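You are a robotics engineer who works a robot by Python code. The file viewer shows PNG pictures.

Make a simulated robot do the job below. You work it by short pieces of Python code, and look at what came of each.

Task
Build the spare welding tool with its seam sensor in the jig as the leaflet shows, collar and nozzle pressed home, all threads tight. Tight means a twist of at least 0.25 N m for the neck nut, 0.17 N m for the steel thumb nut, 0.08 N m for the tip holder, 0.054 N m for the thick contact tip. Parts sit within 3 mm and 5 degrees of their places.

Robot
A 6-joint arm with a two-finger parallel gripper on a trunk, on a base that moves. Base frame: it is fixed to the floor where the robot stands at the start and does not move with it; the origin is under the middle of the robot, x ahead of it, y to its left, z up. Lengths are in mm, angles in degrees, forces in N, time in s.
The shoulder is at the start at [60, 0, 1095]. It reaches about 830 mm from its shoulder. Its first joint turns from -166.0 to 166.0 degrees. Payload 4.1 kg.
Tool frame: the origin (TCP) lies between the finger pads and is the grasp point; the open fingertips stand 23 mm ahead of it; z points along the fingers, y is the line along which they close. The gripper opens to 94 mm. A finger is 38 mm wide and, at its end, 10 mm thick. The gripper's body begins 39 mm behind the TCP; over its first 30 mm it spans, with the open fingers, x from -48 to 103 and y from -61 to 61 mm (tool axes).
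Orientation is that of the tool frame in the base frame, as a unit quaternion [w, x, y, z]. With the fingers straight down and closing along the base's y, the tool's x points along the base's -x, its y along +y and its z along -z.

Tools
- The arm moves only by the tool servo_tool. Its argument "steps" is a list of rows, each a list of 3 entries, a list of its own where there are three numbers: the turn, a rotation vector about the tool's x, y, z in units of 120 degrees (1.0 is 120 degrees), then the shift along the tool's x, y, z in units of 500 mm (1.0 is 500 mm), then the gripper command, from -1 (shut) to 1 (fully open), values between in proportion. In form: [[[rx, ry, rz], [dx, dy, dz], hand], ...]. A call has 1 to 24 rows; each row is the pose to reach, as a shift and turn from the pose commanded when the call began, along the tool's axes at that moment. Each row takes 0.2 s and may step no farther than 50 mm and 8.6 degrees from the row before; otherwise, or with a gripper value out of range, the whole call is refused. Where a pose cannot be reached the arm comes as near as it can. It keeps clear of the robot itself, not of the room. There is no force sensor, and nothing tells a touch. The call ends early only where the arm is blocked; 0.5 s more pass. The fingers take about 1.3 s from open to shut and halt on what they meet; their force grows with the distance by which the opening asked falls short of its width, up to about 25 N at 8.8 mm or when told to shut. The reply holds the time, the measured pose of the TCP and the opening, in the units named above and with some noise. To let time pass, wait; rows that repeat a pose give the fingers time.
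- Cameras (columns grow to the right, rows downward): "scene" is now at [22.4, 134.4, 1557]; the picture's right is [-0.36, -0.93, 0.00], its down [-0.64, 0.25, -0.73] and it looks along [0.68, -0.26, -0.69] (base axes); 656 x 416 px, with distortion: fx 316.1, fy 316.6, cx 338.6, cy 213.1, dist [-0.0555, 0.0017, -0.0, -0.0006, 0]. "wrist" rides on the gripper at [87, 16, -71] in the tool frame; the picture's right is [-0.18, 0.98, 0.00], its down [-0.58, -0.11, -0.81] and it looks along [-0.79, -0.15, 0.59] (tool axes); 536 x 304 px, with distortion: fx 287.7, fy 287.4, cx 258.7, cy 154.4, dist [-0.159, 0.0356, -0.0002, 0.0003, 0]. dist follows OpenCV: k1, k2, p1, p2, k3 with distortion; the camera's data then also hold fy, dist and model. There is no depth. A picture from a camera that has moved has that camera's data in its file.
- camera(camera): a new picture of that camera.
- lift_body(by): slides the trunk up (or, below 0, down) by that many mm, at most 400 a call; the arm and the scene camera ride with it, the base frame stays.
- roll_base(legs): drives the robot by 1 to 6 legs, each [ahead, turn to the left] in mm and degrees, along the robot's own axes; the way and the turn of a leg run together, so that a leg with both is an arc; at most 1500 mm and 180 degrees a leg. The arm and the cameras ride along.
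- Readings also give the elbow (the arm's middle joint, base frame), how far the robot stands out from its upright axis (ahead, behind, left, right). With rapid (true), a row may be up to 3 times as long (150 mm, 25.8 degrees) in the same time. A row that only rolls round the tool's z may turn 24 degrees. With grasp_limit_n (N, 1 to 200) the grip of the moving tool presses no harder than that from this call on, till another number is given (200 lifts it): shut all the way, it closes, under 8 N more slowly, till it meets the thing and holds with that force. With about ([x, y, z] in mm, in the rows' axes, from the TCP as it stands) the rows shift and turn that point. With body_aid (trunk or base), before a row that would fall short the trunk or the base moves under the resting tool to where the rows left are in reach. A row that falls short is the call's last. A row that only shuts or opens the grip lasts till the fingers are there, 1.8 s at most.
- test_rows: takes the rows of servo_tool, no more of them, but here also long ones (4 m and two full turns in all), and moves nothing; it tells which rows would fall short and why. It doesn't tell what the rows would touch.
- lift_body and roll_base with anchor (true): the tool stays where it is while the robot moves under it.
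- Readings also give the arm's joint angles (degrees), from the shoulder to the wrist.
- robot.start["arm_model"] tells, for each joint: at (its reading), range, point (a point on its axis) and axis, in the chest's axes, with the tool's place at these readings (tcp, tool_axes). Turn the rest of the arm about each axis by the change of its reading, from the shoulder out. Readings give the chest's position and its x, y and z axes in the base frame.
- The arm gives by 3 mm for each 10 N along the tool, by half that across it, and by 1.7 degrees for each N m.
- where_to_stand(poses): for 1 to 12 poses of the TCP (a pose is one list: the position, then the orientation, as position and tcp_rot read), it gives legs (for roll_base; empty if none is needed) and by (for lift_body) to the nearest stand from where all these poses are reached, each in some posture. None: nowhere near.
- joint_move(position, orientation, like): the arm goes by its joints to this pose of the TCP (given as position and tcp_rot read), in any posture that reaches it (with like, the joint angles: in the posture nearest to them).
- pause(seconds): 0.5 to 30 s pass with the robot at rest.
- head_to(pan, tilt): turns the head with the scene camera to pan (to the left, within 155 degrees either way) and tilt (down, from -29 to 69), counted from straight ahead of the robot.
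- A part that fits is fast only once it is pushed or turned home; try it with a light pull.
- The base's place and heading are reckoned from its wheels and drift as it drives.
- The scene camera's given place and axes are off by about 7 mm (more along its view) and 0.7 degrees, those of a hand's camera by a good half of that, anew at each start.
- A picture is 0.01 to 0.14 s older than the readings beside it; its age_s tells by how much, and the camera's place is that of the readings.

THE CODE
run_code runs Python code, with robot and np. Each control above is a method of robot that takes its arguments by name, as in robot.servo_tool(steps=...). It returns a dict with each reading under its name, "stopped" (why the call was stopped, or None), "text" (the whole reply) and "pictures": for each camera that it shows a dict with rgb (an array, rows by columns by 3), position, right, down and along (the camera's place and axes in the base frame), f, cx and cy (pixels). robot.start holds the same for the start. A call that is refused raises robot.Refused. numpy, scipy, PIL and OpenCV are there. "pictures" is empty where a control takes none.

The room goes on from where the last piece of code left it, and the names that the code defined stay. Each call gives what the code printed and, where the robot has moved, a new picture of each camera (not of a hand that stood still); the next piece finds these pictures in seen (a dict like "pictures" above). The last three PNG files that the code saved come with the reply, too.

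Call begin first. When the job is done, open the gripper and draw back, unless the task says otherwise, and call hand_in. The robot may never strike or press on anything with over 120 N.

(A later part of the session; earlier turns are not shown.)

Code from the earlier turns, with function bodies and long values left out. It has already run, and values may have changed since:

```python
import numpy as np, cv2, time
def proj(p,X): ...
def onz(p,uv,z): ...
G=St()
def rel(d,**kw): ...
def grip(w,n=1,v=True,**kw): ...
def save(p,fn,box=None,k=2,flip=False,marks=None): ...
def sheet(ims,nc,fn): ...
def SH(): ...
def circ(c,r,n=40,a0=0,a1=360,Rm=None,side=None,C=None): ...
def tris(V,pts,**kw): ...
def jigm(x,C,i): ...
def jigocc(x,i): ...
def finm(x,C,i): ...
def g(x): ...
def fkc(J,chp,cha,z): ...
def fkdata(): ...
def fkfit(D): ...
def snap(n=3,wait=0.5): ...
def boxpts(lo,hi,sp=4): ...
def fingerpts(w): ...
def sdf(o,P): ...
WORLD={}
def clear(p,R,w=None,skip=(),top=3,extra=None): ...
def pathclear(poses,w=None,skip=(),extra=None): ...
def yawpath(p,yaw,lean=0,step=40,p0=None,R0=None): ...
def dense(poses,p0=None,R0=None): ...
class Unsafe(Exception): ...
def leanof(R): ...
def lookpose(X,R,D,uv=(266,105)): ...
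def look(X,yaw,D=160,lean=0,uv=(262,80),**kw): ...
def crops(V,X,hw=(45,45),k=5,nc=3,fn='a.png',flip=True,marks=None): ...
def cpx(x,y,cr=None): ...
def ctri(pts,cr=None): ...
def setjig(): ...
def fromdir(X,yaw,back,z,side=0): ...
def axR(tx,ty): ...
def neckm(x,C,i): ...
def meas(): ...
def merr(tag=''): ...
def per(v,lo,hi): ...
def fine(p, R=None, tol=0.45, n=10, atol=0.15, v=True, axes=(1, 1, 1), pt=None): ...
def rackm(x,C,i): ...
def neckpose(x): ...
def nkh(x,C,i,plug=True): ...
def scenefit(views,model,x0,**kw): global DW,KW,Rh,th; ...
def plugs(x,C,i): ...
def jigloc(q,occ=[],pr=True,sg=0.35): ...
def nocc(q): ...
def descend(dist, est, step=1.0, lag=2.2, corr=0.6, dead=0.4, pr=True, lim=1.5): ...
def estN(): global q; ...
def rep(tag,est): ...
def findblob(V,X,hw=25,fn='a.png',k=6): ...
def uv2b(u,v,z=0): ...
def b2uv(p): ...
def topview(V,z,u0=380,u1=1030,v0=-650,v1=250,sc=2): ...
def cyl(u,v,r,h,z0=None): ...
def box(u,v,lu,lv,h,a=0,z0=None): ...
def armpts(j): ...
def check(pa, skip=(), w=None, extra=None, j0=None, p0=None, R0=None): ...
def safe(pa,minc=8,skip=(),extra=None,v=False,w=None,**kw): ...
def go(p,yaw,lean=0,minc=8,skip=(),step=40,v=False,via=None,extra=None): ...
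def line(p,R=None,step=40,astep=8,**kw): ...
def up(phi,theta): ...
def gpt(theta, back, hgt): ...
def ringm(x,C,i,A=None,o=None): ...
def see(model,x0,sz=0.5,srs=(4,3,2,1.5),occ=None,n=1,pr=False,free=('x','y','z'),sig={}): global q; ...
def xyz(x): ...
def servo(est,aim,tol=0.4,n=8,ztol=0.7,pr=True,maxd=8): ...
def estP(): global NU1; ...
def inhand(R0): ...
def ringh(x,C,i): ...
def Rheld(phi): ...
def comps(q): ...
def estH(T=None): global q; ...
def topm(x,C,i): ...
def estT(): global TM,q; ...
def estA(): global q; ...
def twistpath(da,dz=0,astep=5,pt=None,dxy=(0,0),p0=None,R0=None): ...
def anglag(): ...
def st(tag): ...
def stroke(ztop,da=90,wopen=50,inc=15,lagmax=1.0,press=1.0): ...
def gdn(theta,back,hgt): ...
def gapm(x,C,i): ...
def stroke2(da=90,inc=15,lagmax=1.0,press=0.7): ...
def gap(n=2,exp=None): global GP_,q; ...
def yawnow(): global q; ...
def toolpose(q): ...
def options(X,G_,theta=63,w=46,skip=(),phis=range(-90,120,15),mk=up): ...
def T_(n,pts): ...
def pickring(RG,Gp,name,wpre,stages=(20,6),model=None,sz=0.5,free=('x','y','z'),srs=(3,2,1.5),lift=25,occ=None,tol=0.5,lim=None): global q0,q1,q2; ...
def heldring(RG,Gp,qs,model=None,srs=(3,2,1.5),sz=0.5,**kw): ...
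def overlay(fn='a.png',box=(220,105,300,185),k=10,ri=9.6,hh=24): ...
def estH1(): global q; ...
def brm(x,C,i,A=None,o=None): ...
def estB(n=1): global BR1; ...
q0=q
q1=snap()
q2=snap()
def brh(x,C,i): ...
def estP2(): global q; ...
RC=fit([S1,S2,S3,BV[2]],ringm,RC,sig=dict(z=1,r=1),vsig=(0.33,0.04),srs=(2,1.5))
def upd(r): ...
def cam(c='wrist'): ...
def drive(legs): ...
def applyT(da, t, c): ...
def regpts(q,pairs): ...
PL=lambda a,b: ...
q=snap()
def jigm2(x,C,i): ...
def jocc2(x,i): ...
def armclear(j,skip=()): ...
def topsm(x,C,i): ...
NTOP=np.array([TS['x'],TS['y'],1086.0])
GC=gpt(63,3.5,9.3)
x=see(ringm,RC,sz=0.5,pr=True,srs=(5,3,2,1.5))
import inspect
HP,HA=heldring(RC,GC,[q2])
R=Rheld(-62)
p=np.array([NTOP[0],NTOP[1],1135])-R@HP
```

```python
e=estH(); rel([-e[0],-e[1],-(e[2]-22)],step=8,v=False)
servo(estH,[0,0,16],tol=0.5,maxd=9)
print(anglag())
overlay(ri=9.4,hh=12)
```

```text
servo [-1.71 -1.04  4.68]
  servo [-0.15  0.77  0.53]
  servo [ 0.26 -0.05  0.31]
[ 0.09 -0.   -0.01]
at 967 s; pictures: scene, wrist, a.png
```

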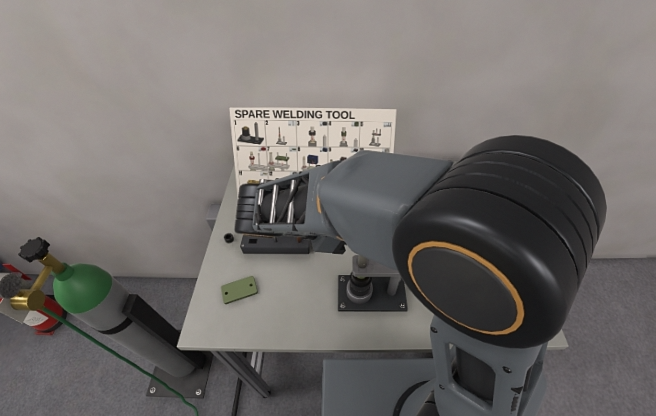

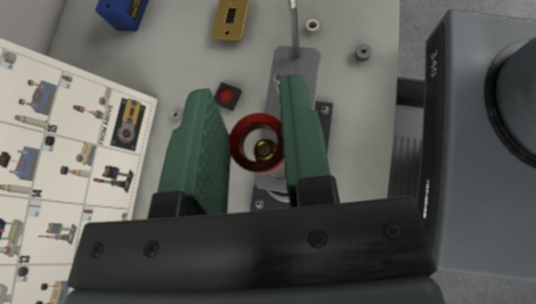

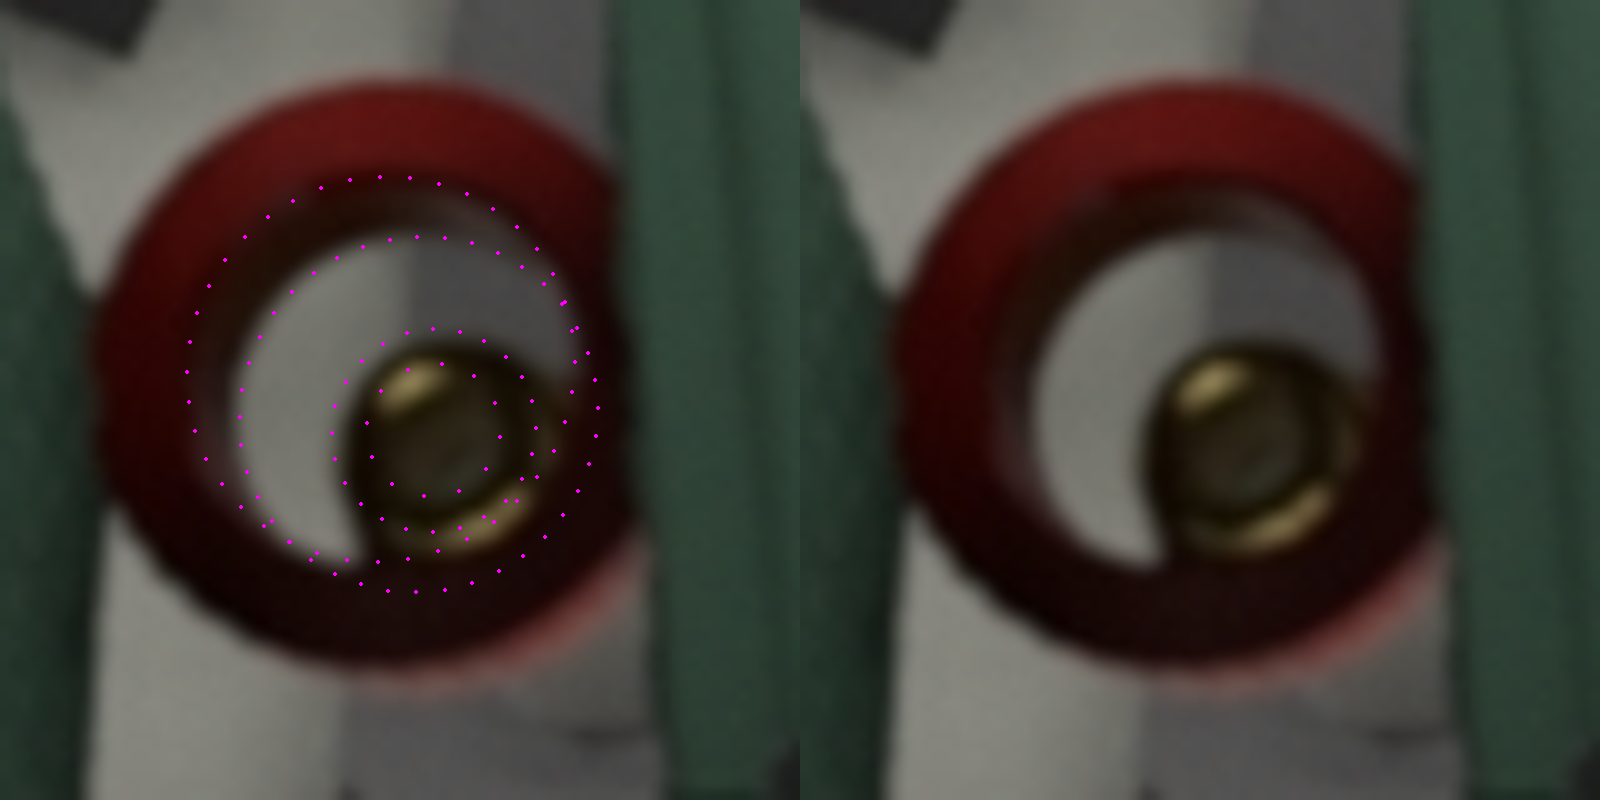

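```python
pp=proj(q,NTOP[None])[0]; print(pp,(pp-[220,105])*10)
print(onz(q,pp+[1.4,1.7],NTOP[2])-NTOP)
```

```text
[262.87 147.56] [428.71 425.55]
[-1.06  0.58  0.  ]
at 967 s; pictures: none, as the robot has not moved
```

```python
NT1=NTOP+[-1.0,0.55,0]; AX=np.array([NT1[0],NT1[1],0])
def estN(): return estH(NT1)
servo(estN,[0,0,16],tol=0.4,pr=False)
descend(16,estN,step=4,pr=True)
def overlay(fn='a.png',box=(220,105,300,185),k=10,ri=9.6,hh=24,T=None,rs=(5.5,3.6)):
    T=NT1 if T is None else T
    c=q['P']+q['Rt']@HP; sheet([save(q,None,box,k=k,marks=proj(q,np.r_[circ(T,rs[0],24)[0],circ(T,rs[1],12)[0],circ(c,ri,40)[0],circ(c-[0,0,hh],ri,40)[0]])),save(q,None,box,k=k)],2,fn)
overlay(ri=9.4,hh=12)
```

```text
e [-0.35  1.49 11.99] lag 0.59 cmd [ 0.  0. -4.] w 28.5
  e [-1.27  0.19  8.05] lag 0.65 cmd [ 0.   -0.89 -8.  ] w 28.5
  e [-0.   -0.47  4.33] lag 0.94 cmd [  0.76  -0.89 -12.  ] w 28.5
  e [-0.01  0.79  0.39] lag 1.00 cmd [  0.76  -0.61 -16.  ] w 28.5
at 974 s; pictures: scene, wrist, a.png
```

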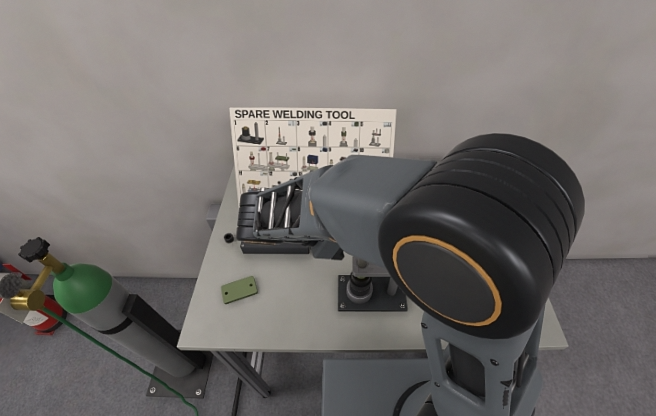

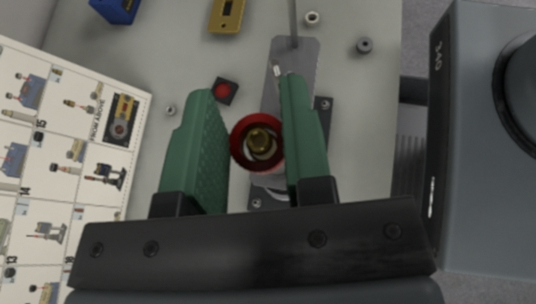

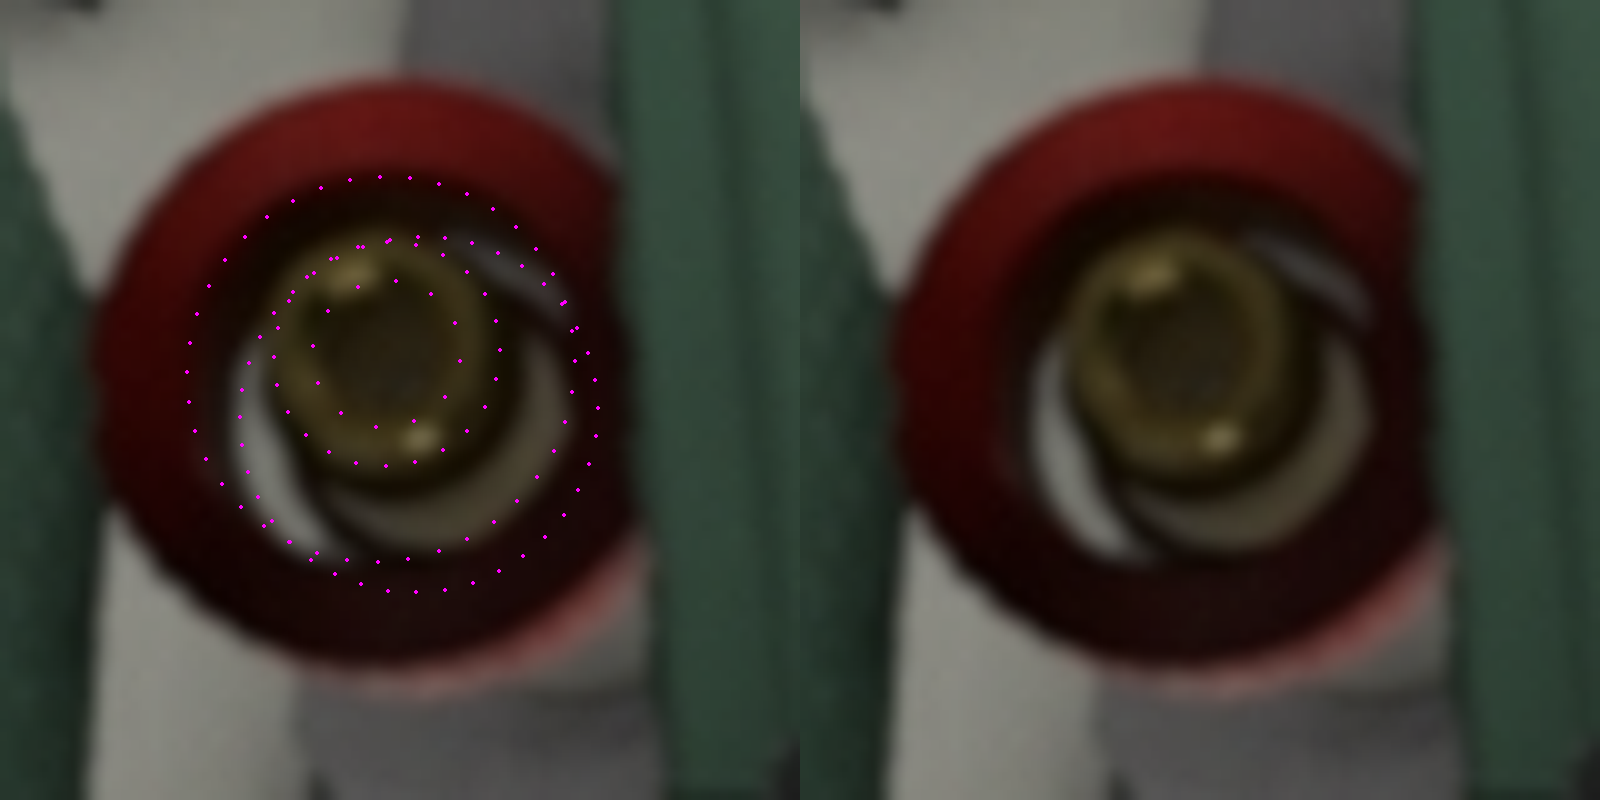

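```python
NT1=NTOP+[-0.6,0.35,0]; AX=np.array([NT1[0],NT1[1],0])
rel([0,0,-7],v=False)
servo(estN,[0,0,-8],tol=0.35,pr=True)
descend(12,estN,step=1.2,pr=True)
overlay(ri=9.4,hh=12)
```

```text
servo [-0.44  0.89 -0.1 ]
  servo [-0.58 -0.21  1.51]
  servo [ 0.37  0.55 -0.08]
  servo [ 0.71 -0.15 -0.08]
  servo [-0.29 -0.45 -0.31]
  servo [-0.12 -0.15 -0.44]
  e [-0.44 -0.26 -9.43] lag 0.21 cmd [ 0.   0.  -1.2] w 28.5
  e [ -0.35  -0.98 -10.13] lag 0.71 cmd [ 0.27  0.   -2.4 ] w 28.5
  e [ -0.32  -0.36 -11.99] lag 0.05 cmd [ 0.27  0.59 -3.6 ] w 28.5
  e [ -0.19  -0.45 -13.27] lag -0.03 cmd [ 0.27  0.59 -4.8 ] w 28.5
  e [  0.53  -0.33 -14.4 ] lag 0.04 cmd [ 0.27  0.86 -6.  ] w 28.5
  e [ -0.36  -0.16 -15.27] lag 0.37 cmd [-0.05  0.86 -7.2 ] w 28.5
  e [ -0.35  -0.14 -15.25] lag 1.59 cmd [-0.05  0.86 -8.4 ] w 28.5
  e [  0.21  -0.21 -17.46] lag 0.58 cmd [-0.05  0.86 -9.6 ] w 28.5
  e [  0.4    0.08 -18.55] lag 0.69 cmd [ -0.05   0.86 -10.8 ] w 28.5
  e [  0.44  -0.17 -19.77] lag 0.67 cmd [ -0.05   0.86 -12.  ] w 28.5
at 990 s; pictures: scene, wrist, a.png
```

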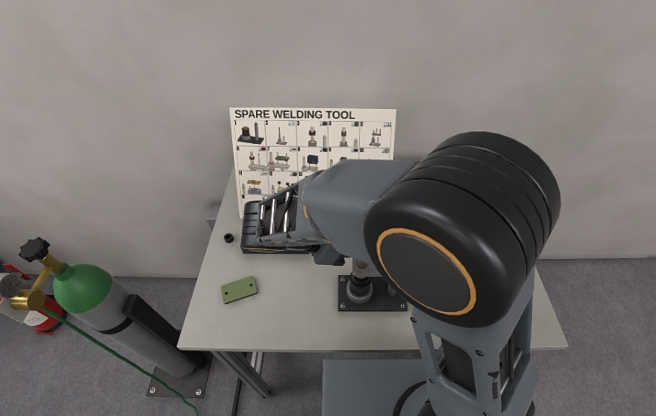

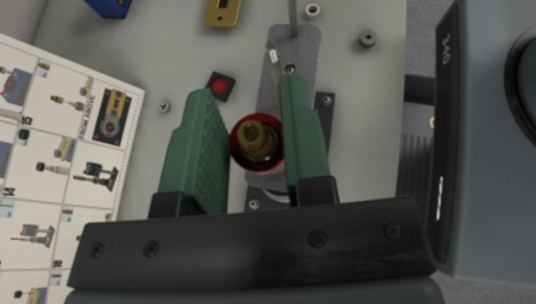

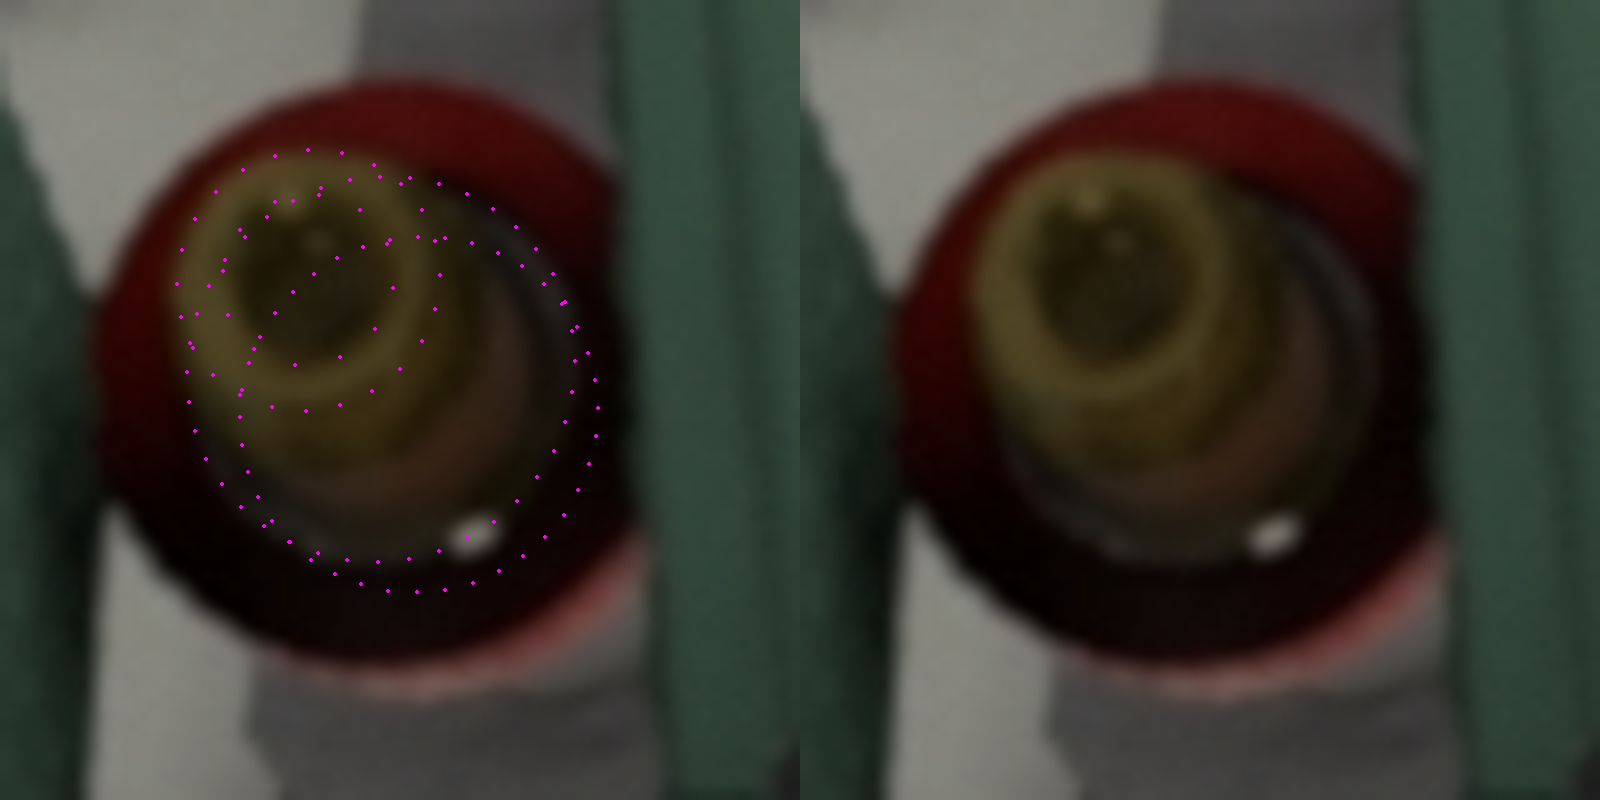

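```python
descend(56,estA,step=4,pr=True,lag=2.6)
overlay(ri=9.4,hh=12,box=(200,85,320,205),k=7)
```

```text
e [   0.52   -0.22 1061.6 ] lag -0.63 cmd [-0.26  0.   -4.  ] w 28.5
  e [  -0.81    0.53 1057.58] lag -0.65 cmd [-0.57  0.   -8.  ] w 28.5
  e [  -0.54    0.2  1054.56] lag 0.33 cmd [ -0.09  -0.32 -12.  ] w 28.5
  e [  -0.63    0.23 1050.11] lag -0.12 cmd [  0.23  -0.32 -16.  ] w 28.5
  e [   0.48    0.22 1045.59] lag -0.65 cmd [  0.61  -0.32 -20.  ] w 28.5
  e [   0.36   -0.23 1042.58] lag 0.35 cmd [  0.32  -0.32 -24.  ] w 28.5
  e [   0.24    0.06 1038.1 ] lag -0.14 cmd [  0.32  -0.32 -28.  ] w 28.5
  e [   0.14   -0.48 1033.36] lag -0.88 cmd [  0.32  -0.32 -32.  ] w 28.5
  e [   0.38   -0.52 1029.18] lag -1.06 cmd [  0.32  -0.03 -36.  ] w 28.5
  e [   0.02    0.49 1024.78] lag -1.46 cmd [  0.32   0.28 -40.  ] w 28.5
  e [   0.39   -0.46 1021.77] lag -0.46 cmd [  0.32  -0.01 -44.  ] w 28.5
  e [  -0.13    0.34 1017.38] lag -0.85 cmd [  0.32   0.26 -48.  ] w 28.5
  e [  -0.31    0.82 1014.33] lag 0.09 cmd [  0.32   0.26 -52.  ] w 28.5
  e [   0.06    0.53 1009.49] lag -0.75 cmd [  0.32  -0.23 -56.  ] w 28.5
at 998 s; pictures: scene, wrist, a.png
```

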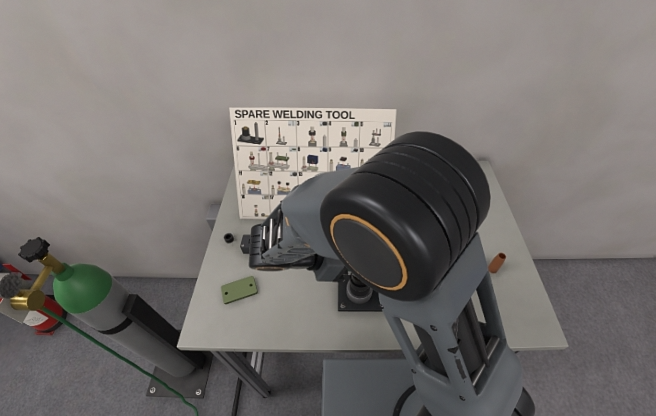

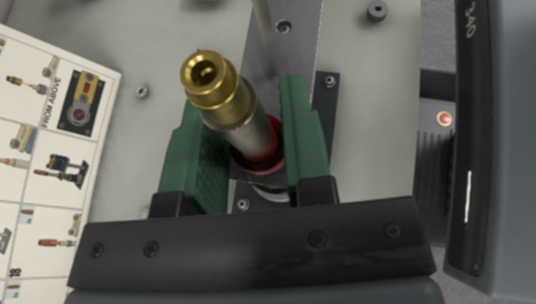

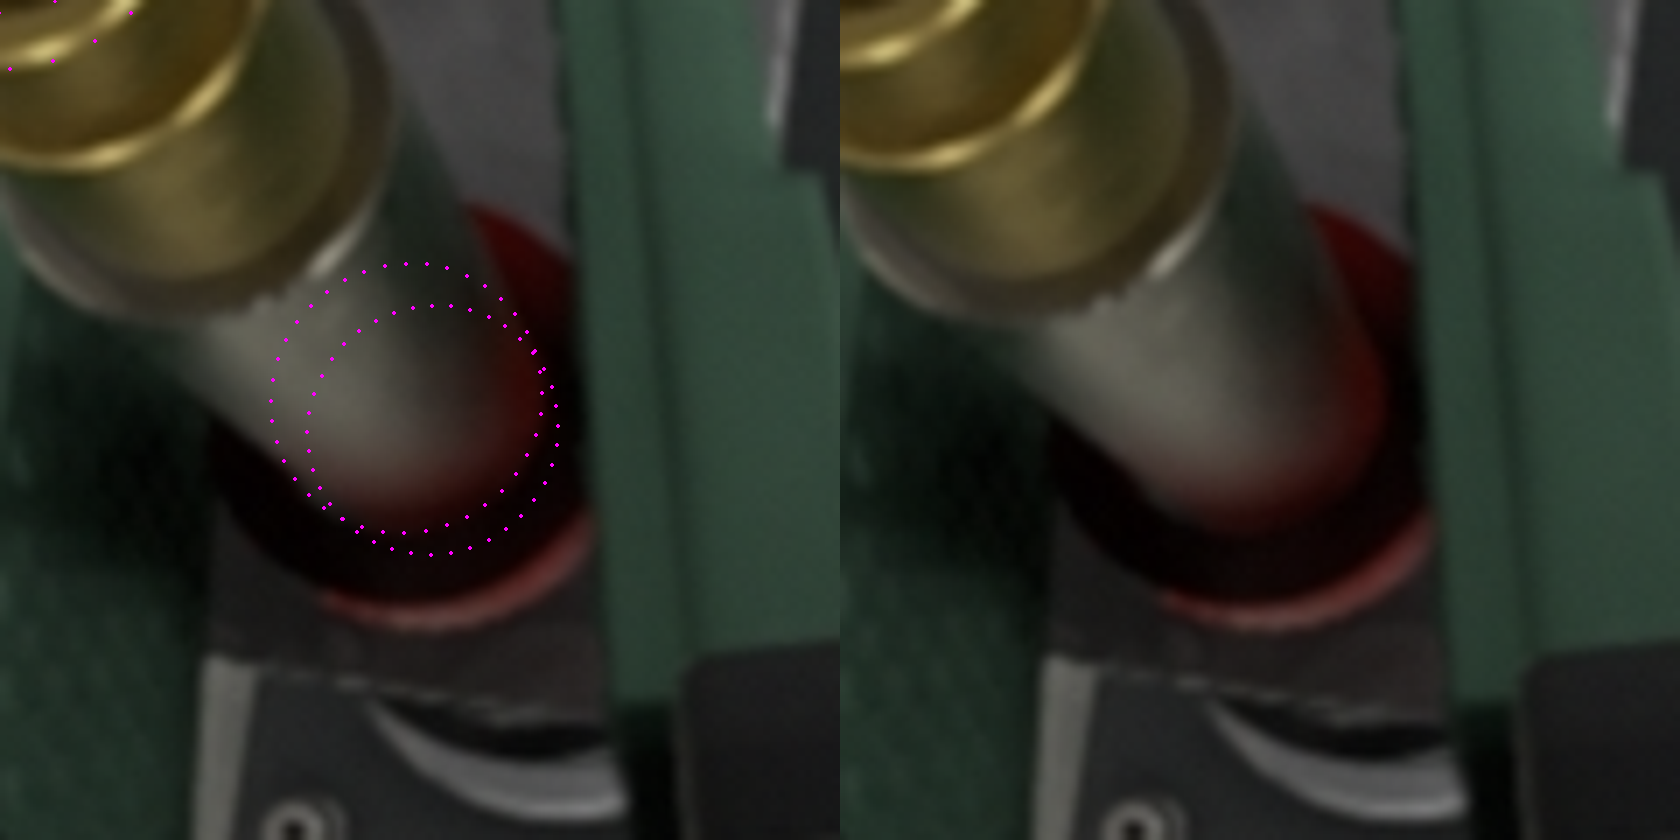

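```python
qa=q
print(G.cp+G.cR@HP)
descend(15,estA,step=1,pr=True,lag=3.5)
print(G.cp+G.cR@HP,anglag())
sheet([save(qa,None,(200,85,320,205),k=7),save(q,None,(200,85,320,205),k=7)],2,'a.png')
```

```text
[ 536.06  -38.19 1008.56]
  e [  -0.08    0.26 1007.86] lag -0.63 cmd [ 0.   -0.32 -1.  ] w 28.5
  e [  -0.05    0.39 1007.2 ] lag -0.29 cmd [ 0.   -0.32 -2.  ] w 28.5
  e [   0.64   -0.4  1005.93] lag -0.56 cmd [ 0.   -0.32 -3.  ] w 28.5
  e [   0.56    0.06 1005.13] lag -0.36 cmd [-0.38 -0.08 -4.  ] w 28.5
  e [  -0.23   -0.33 1003.63] lag -0.86 cmd [-0.72 -0.08 -5.  ] w 28.5
  e [  -0.3    -0.37 1002.74] lag -0.75 cmd [-0.72 -0.08 -6.  ] w 28.5
  e [  -0.5    -0.01 1001.45] lag -1.03 cmd [-0.72 -0.08 -7.  ] w 28.5
  e [   0.37   -0.26 1000.22] lag -1.27 cmd [-0.42 -0.08 -8.  ] w 28.5
  e [   0.39   -0.24 1000.23] lag -0.26 cmd [-0.42 -0.08 -9.  ] w 28.5
  e [   0.37   -0.29 1000.17] lag 0.69 cmd [ -0.42  -0.08 -10.  ] w 28.5
  e [   0.41    0.07 1000.78] lag 2.29 cmd [ -0.42  -0.08 -11.  ] w 28.5
  e [   0.23   -0.32 1000.65] lag 3.16 cmd [ -0.67  -0.08 -12.  ] w 28.5
  e [   0.56    0.   1000.58] lag 4.09 cmd [ -0.67  -0.08 -13.  ] w 28.5
  lagging: stop
[535.39 -38.27 995.56] [-0.19 -0.24 -0.07]
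at 1004 s; pictures: scene, wrist, a.png
```

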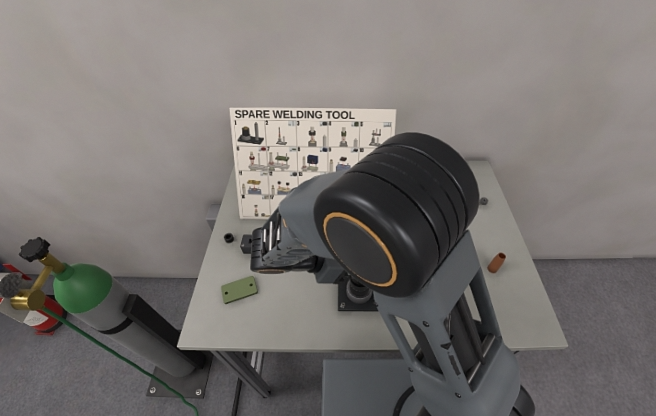

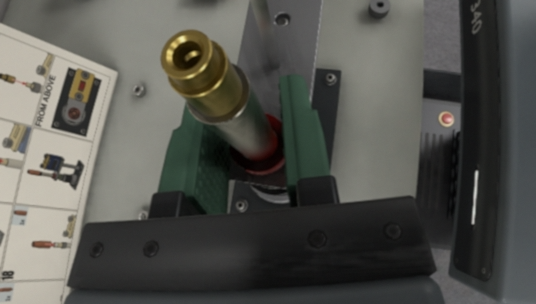

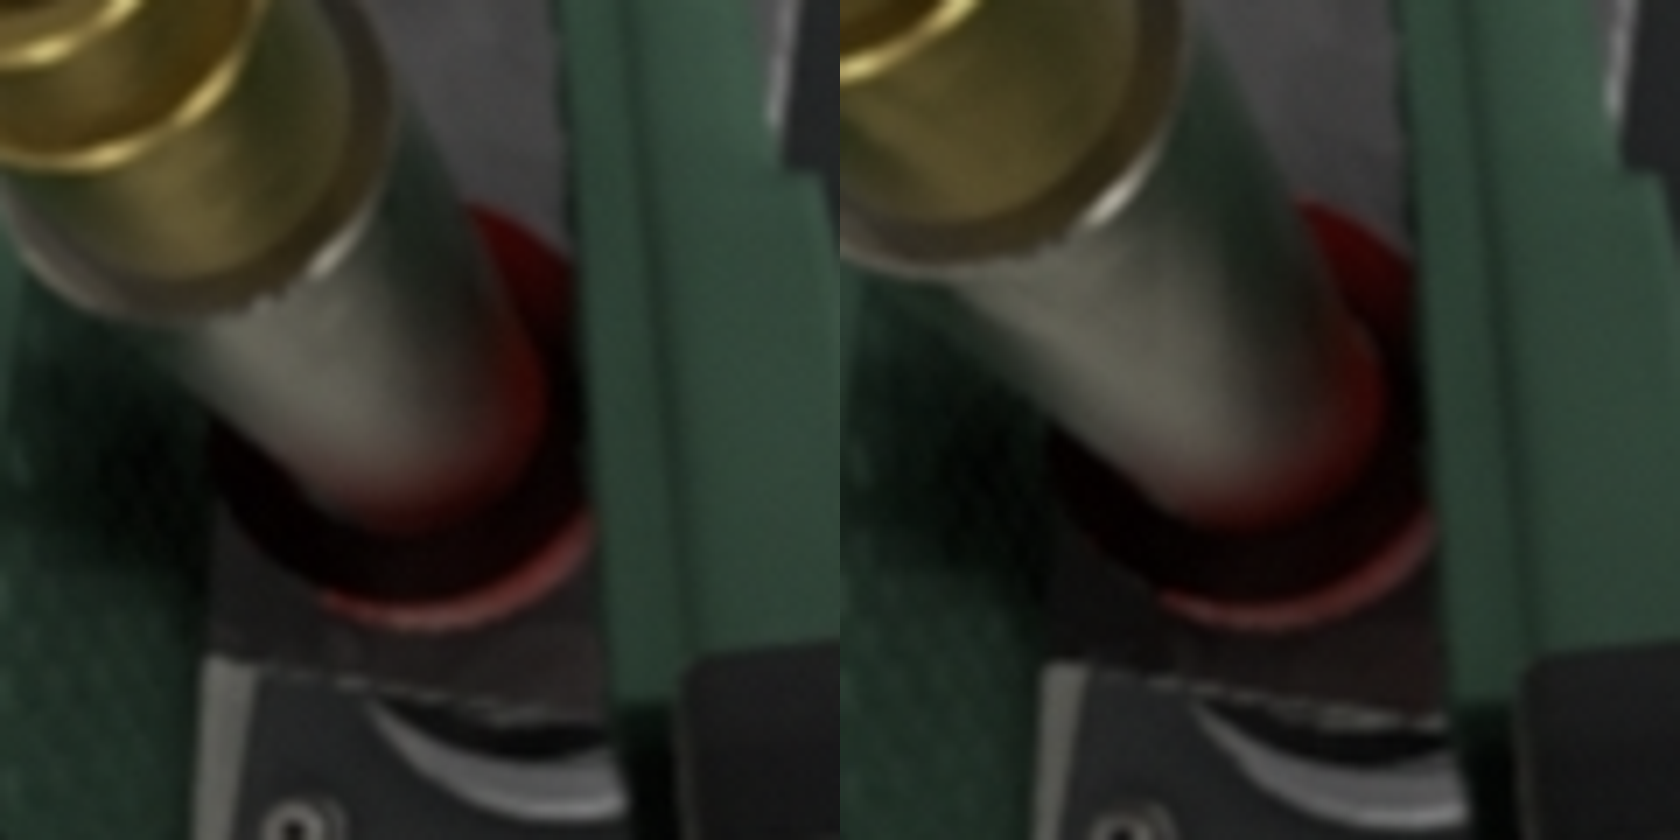

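```python
qb=q; ims=[]
for k in range(5):
    rel([0,0,-1],v=False); q=snap(3,wait=0.5); e=q['P']+q['Rt']@HP-AX
    print(e,'cmd',(G.cp+G.cR@HP)[2],'w',G.w,anglag()); ims.append(save(q,None,(220,105,300,185),k=6))
sheet([save(qb,None,(220,105,300,185),k=6)]+ims,3,'a.png')
```

```text
[   0.19    0.23 1000.3 ] cmd 994.5565001198506 w 28.0 [-0.34 -0.42  0.05]
[   0.18    0.62 1000.64] cmd 993.5565001198506 w 28.1 [-0.42 -0.43 -0.  ]
[  0.17   0.45 999.44] cmd 992.5565001198506 w 28.0 [-0.47 -0.64  0.06]
[  0.2    0.58 999.19] cmd 991.5565001198506 w 28.2 [-0.42 -0.69  0.09]
[  0.26   0.47 998.94] cmd 990.5565001198506 w 28.2 [-0.47 -0.69  0.1 ]
at 1008 s; pictures: scene, wrist, a.png
```

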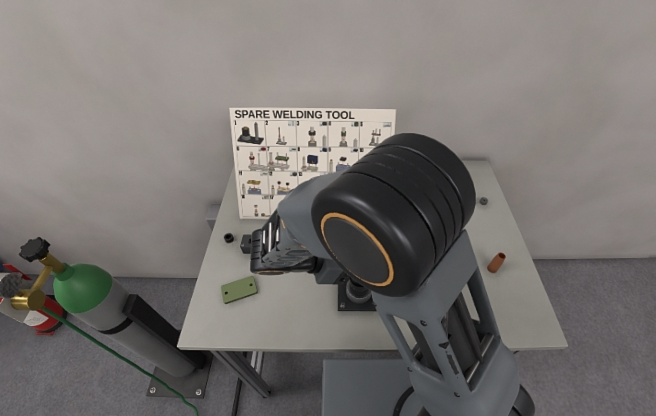

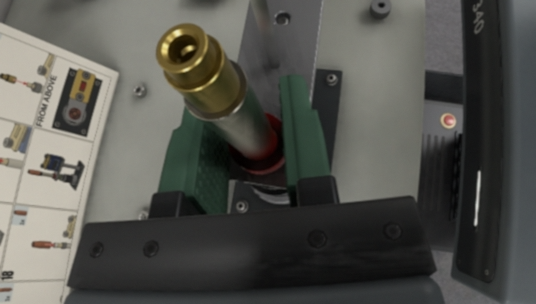

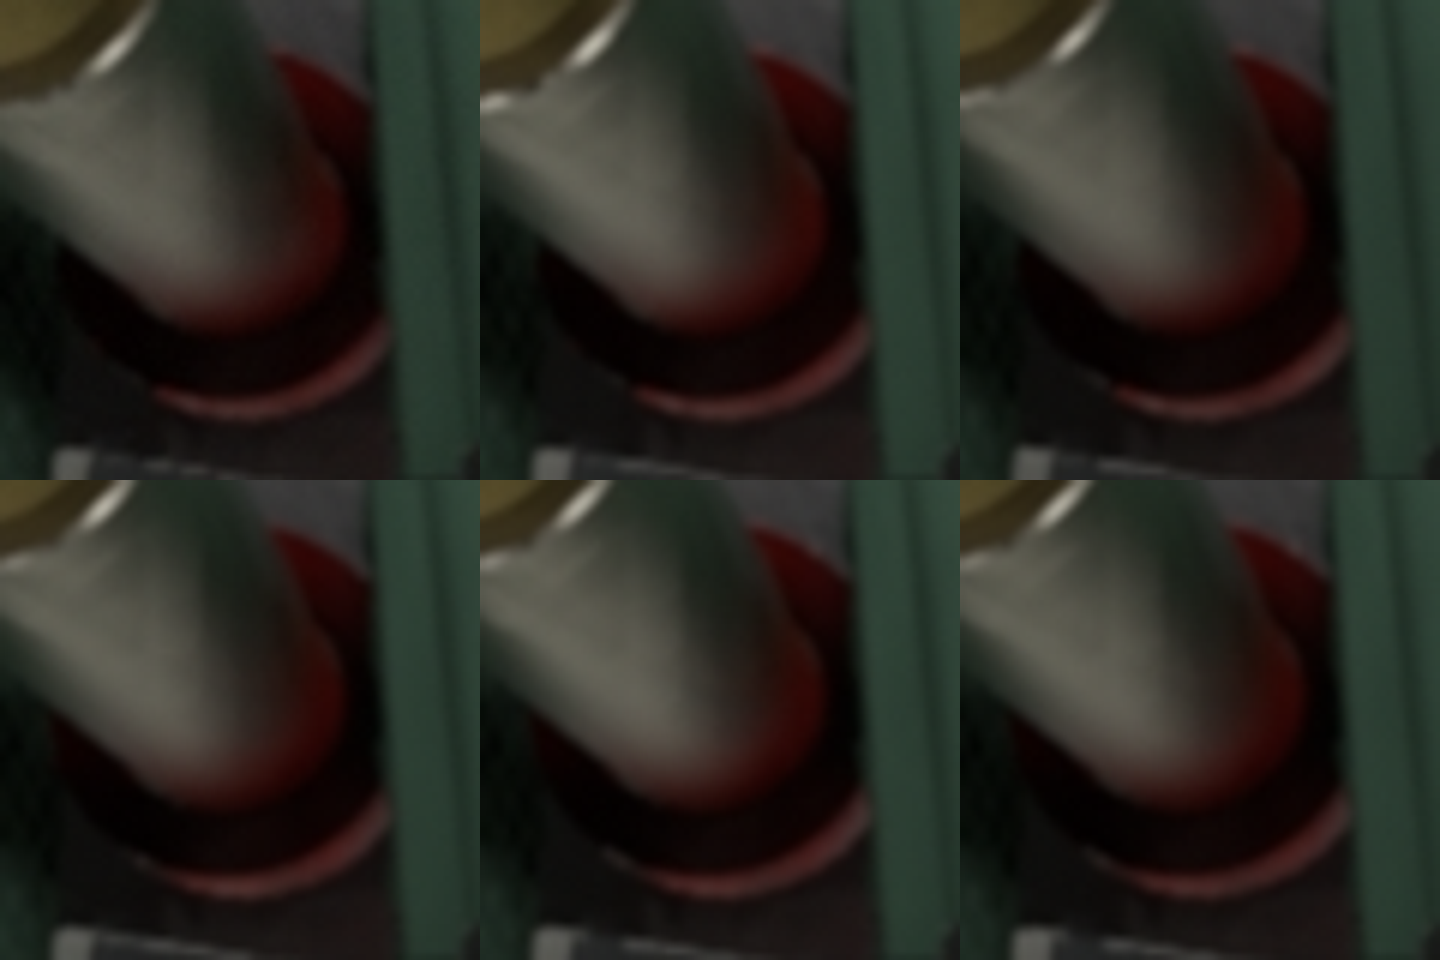

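```python
ims=[]
for d in [4,3,1.5,1,1,1]:
    rel([0,0,d],v=False); q=snap(3,wait=0.5); e=q['P']+q['Rt']@HP-AX
    print(e,'cmd',(G.cp+G.cR@HP)[2],'w',G.w,anglag()); ims.append(save(q,None,(220,105,300,185),k=6))
sheet(ims,3,'a.png')
```

```text
[ -0.07  -0.08 999.23] cmd 994.5565001198506 w 28.2 [-0.27 -0.54  0.08]
[  0.51  -0.06 999.75] cmd 997.5565001198506 w 28.1 [-0.13 -0.38  0.02]
[  0.1   -0.19 999.44] cmd 999.0565001198506 w 28.2 [ 0.03 -0.2  -0.  ]
[ -0.09  -0.16 999.48] cmd 1000.0565001198506 w 28.2 [ 0.2  -0.13 -0.02]
[   0.39   -0.2  1002.53] cmd 1001.0565001198506 w 28.2 [ 0.15  0.07 -0.04]
[   0.85   -0.33 1003.96] cmd 1002.0565001198506 w 28.2 [ 0.11 -0.08 -0.02]
at 1014 s; pictures: scene, wrist, a.png
```

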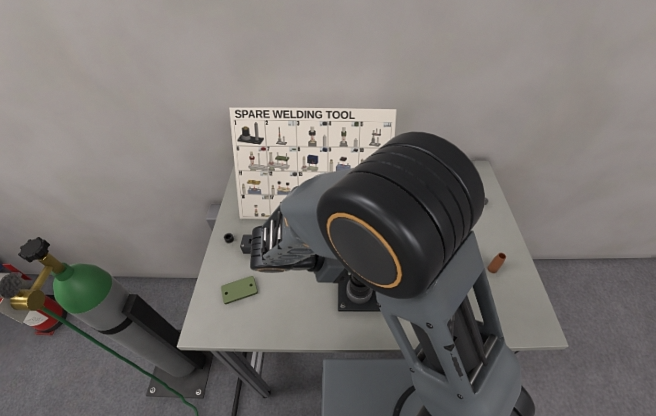

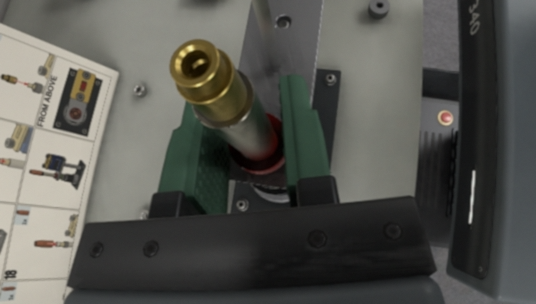

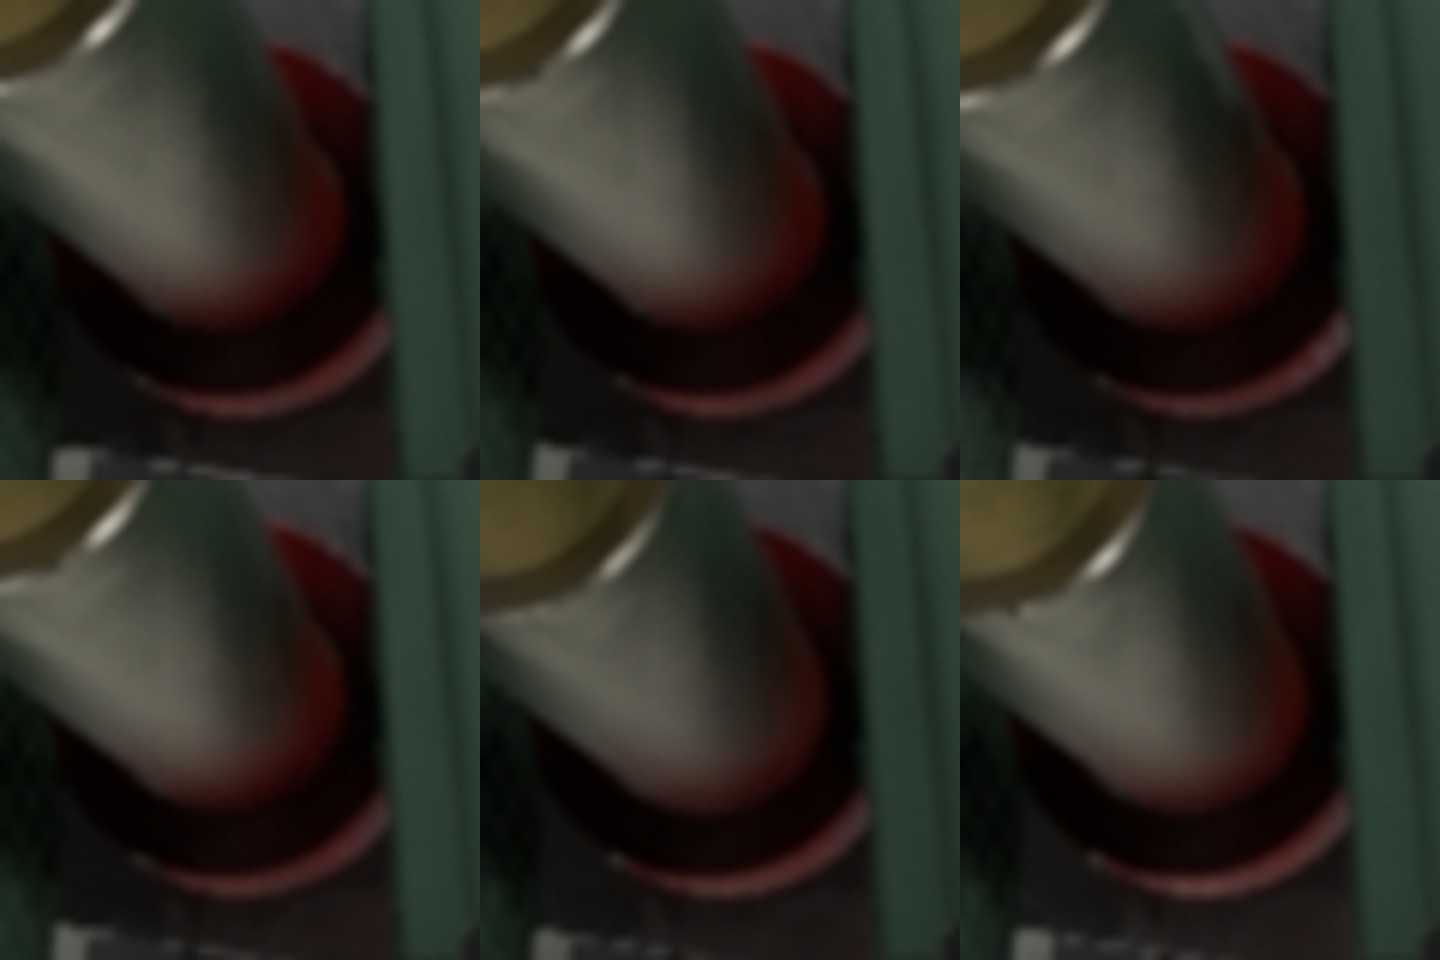

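```python
ims=[]
for d in [-1,-1,-.7,-.7,-.7,-.7,-.7,-1,-1,-1,-1]:
    rel([0,0,d],v=False); q=snap(3,wait=0.5); e=q['P']+q['Rt']@HP-AX
    print(e,'cmd %.2f'%(G.cp+G.cR@HP)[2],'w',G.w,anglag(),proj(q,NT1[None])[0]); ims.append(save(q,None,(140,10,300,200),k=3))
sheet(ims[-8:],4,'a.png')
```

```text
[   0.6     0.2  1002.64] cmd 1001.06 w 28.2 [ 0.1  -0.07 -0.05] [191.58  59.28]
[  -0.01   -0.22 1000.47] cmd 1000.06 w 28.2 [0.08 0.   0.01] [184.42  55.25]
[  -1.05    0.05 1000.89] cmd 999.36 w 28.2 [ 0.14 -0.06 -0.03] [180.84  53.99]
[ -0.91   0.21 999.09] cmd 998.66 w 28.2 [ 0.09 -0.2   0.1 ] [177.27  48.39]
[ -0.91   0.21 999.09] cmd 997.96 w 28.2 [ 0.09 -0.2   0.1 ] [177.26  48.39]
[ -0.81   0.2  998.67] cmd 997.26 w 28.2 [-0.24 -0.21 -0.09] [177.81  45.23]
[ -0.59   0.28 998.75] cmd 996.56 w 28.2 [-0.27 -0.27 -0.02] [178.75  45.06]
[ -0.6    0.26 998.75] cmd 995.56 w 28.2 [-0.26 -0.27 -0.02] [178.71  45.14]
[ -0.67   0.3  998.86] cmd 994.56 w 28.2 [-0.23 -0.38  0.04] [177.91  45.19]
[ -0.28   0.29 998.66] cmd 993.56 w 28.2 [-0.26 -0.38 -0.02] [179.17  44.99]
[ -0.6    0.14 998.49] cmd 992.56 w 28.2 [-0.21 -0.49 -0.1 ] [176.22  44.97]
at 1024 s; pictures: scene, wrist, a.png
```

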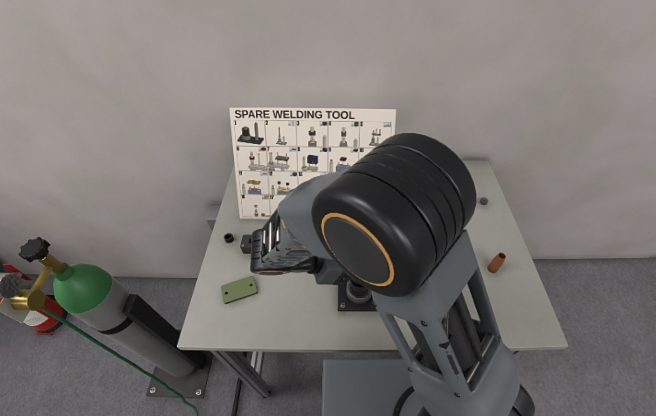

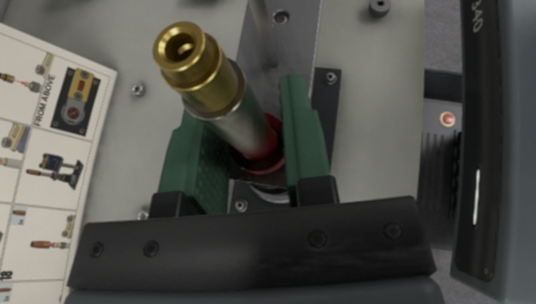

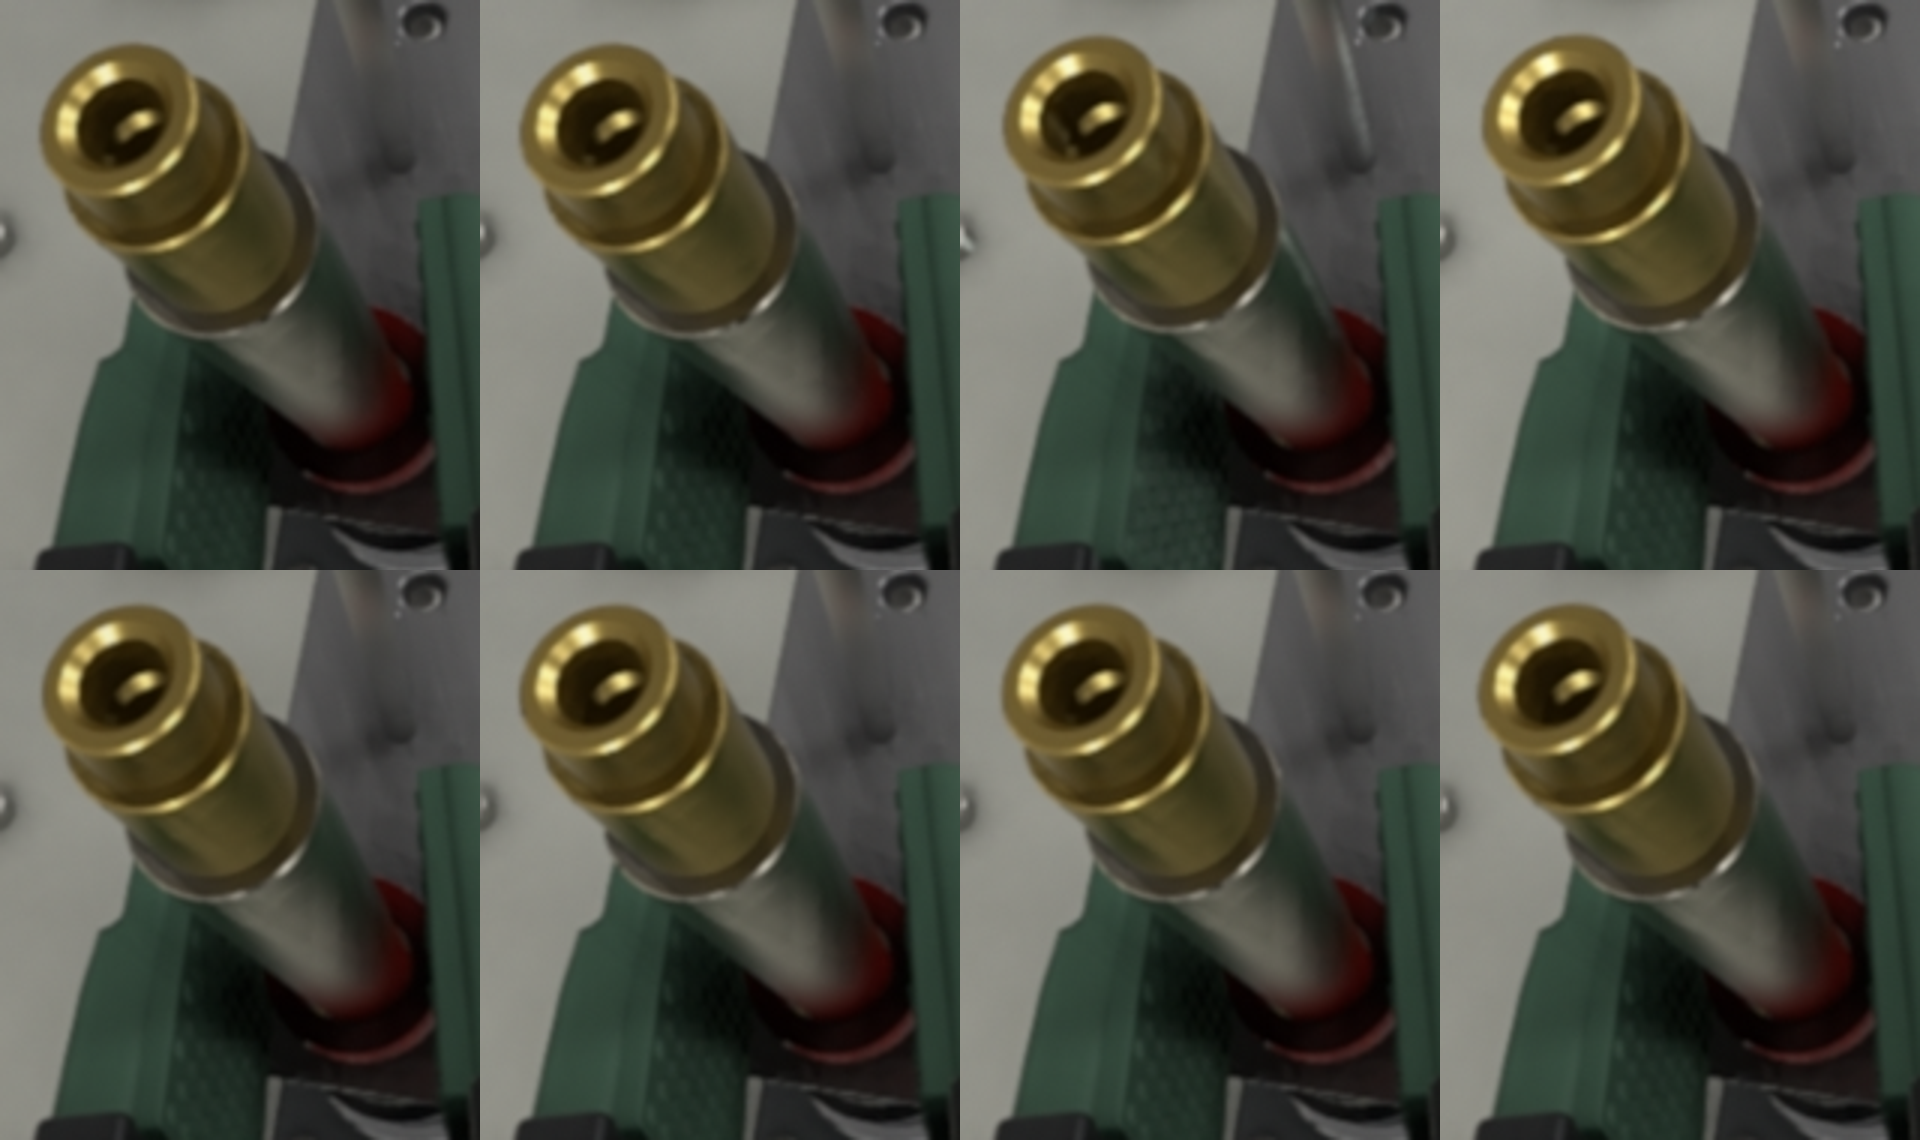

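```python
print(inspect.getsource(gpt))
rel([0,0,5],step=2,v=False); q=snap(); print(q['P']+q['Rt']@HP-AX)
grip(38); q=snap(); qa=q; print(q['P']+q['Rt']@HP-AX)
rel([0,0,3.5],v=False); servo(estA,[0,0,1001.5],tol=0.4,pr=False); qb=q
grip(0,grasp_limit_n=2); q=snap(); qc=q; print(q['P']+q['Rt']@HP-AX)
ims=[save(k_,None,(200,85,320,205),k=4) for k_ in (qa,qb,qc)]
for d in [2,2,2]:
    rel([0,0,d],step=1,v=False); q=snap(3,wait=0.5); e=q['P']+q['Rt']@HP-AX
    print(e,'cmd %.2f'%(G.cp+G.cR@HP)[2],'w',G.w); ims.append(save(q,None,(200,85,320,205),k=4))
sheet(ims,3,'a.png')
```

```text
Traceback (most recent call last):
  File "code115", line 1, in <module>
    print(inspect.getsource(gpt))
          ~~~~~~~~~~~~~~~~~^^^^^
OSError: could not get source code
at 1024 s; pictures: none, as the robot has not moved
```

```python
print(gpt(63,0,0),gpt(63,1,0)-gpt(63,0,0),gpt(63,0,1)-gpt(63,0,0))
rel([0,0,5],step=2,v=False); q=snap(); print(q['P']+q['Rt']@HP-AX)
grip(38); q=snap(); qa=q; print(q['P']+q['Rt']@HP-AX)
rel([0,0,3.5],v=False); servo(estA,[0,0,1001.5],tol=0.4,pr=False); qb=q
grip(0,grasp_limit_n=2); q=snap(); qc=q; print(q['P']+q['Rt']@HP-AX)
ims=[save(k_,None,(200,85,320,205),k=4) for k_ in (qa,qb,qc)]
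for d in [2,2,2]:
    rel([0,0,d],step=1,v=False); q=snap(3,wait=0.5); e=q['P']+q['Rt']@HP-AX
    print(e,'cmd %.2f'%(G.cp+G.cR@HP)[2],'w',G.w); ims.append(save(q,None,(200,85,320,205),k=4))
sheet(ims,3,'a.png')
```

```text
[-19.    0.   22.6] [-0.45  0.   -0.89] [ 0.89  0.   -0.45]
[  0.05   0.04 998.66]
grip p [ 533.11  -30.32 1014.1 ] yaw 117.7 w 38.0 e [ 1.1   0.88 -0.65] ea [-0.07 -0.04 -0.33] j [-48.8  25.1 123.1 -47.7  83.2 -26.1]
[ -0.02   0.21 997.67]
grip p [ 532.92  -31.02 1017.8 ] yaw 117.7 w 29.2 e [ 1.   -1.16 -0.94] ea [-0.07 -0.04 -0.33] j [-48.8  24.6 123.  -47.6  83.7 -26.6]
[  -0.04    0.29 1001.38]
[   0.19    0.55 1004.03] cmd 1003.54 w 29.3
[   0.12    0.45 1005.76] cmd 1005.54 w 29.3
[   0.14    1.08 1007.9 ] cmd 1007.54 w 29.3
at 1037 s; pictures: scene, wrist, a.png
```

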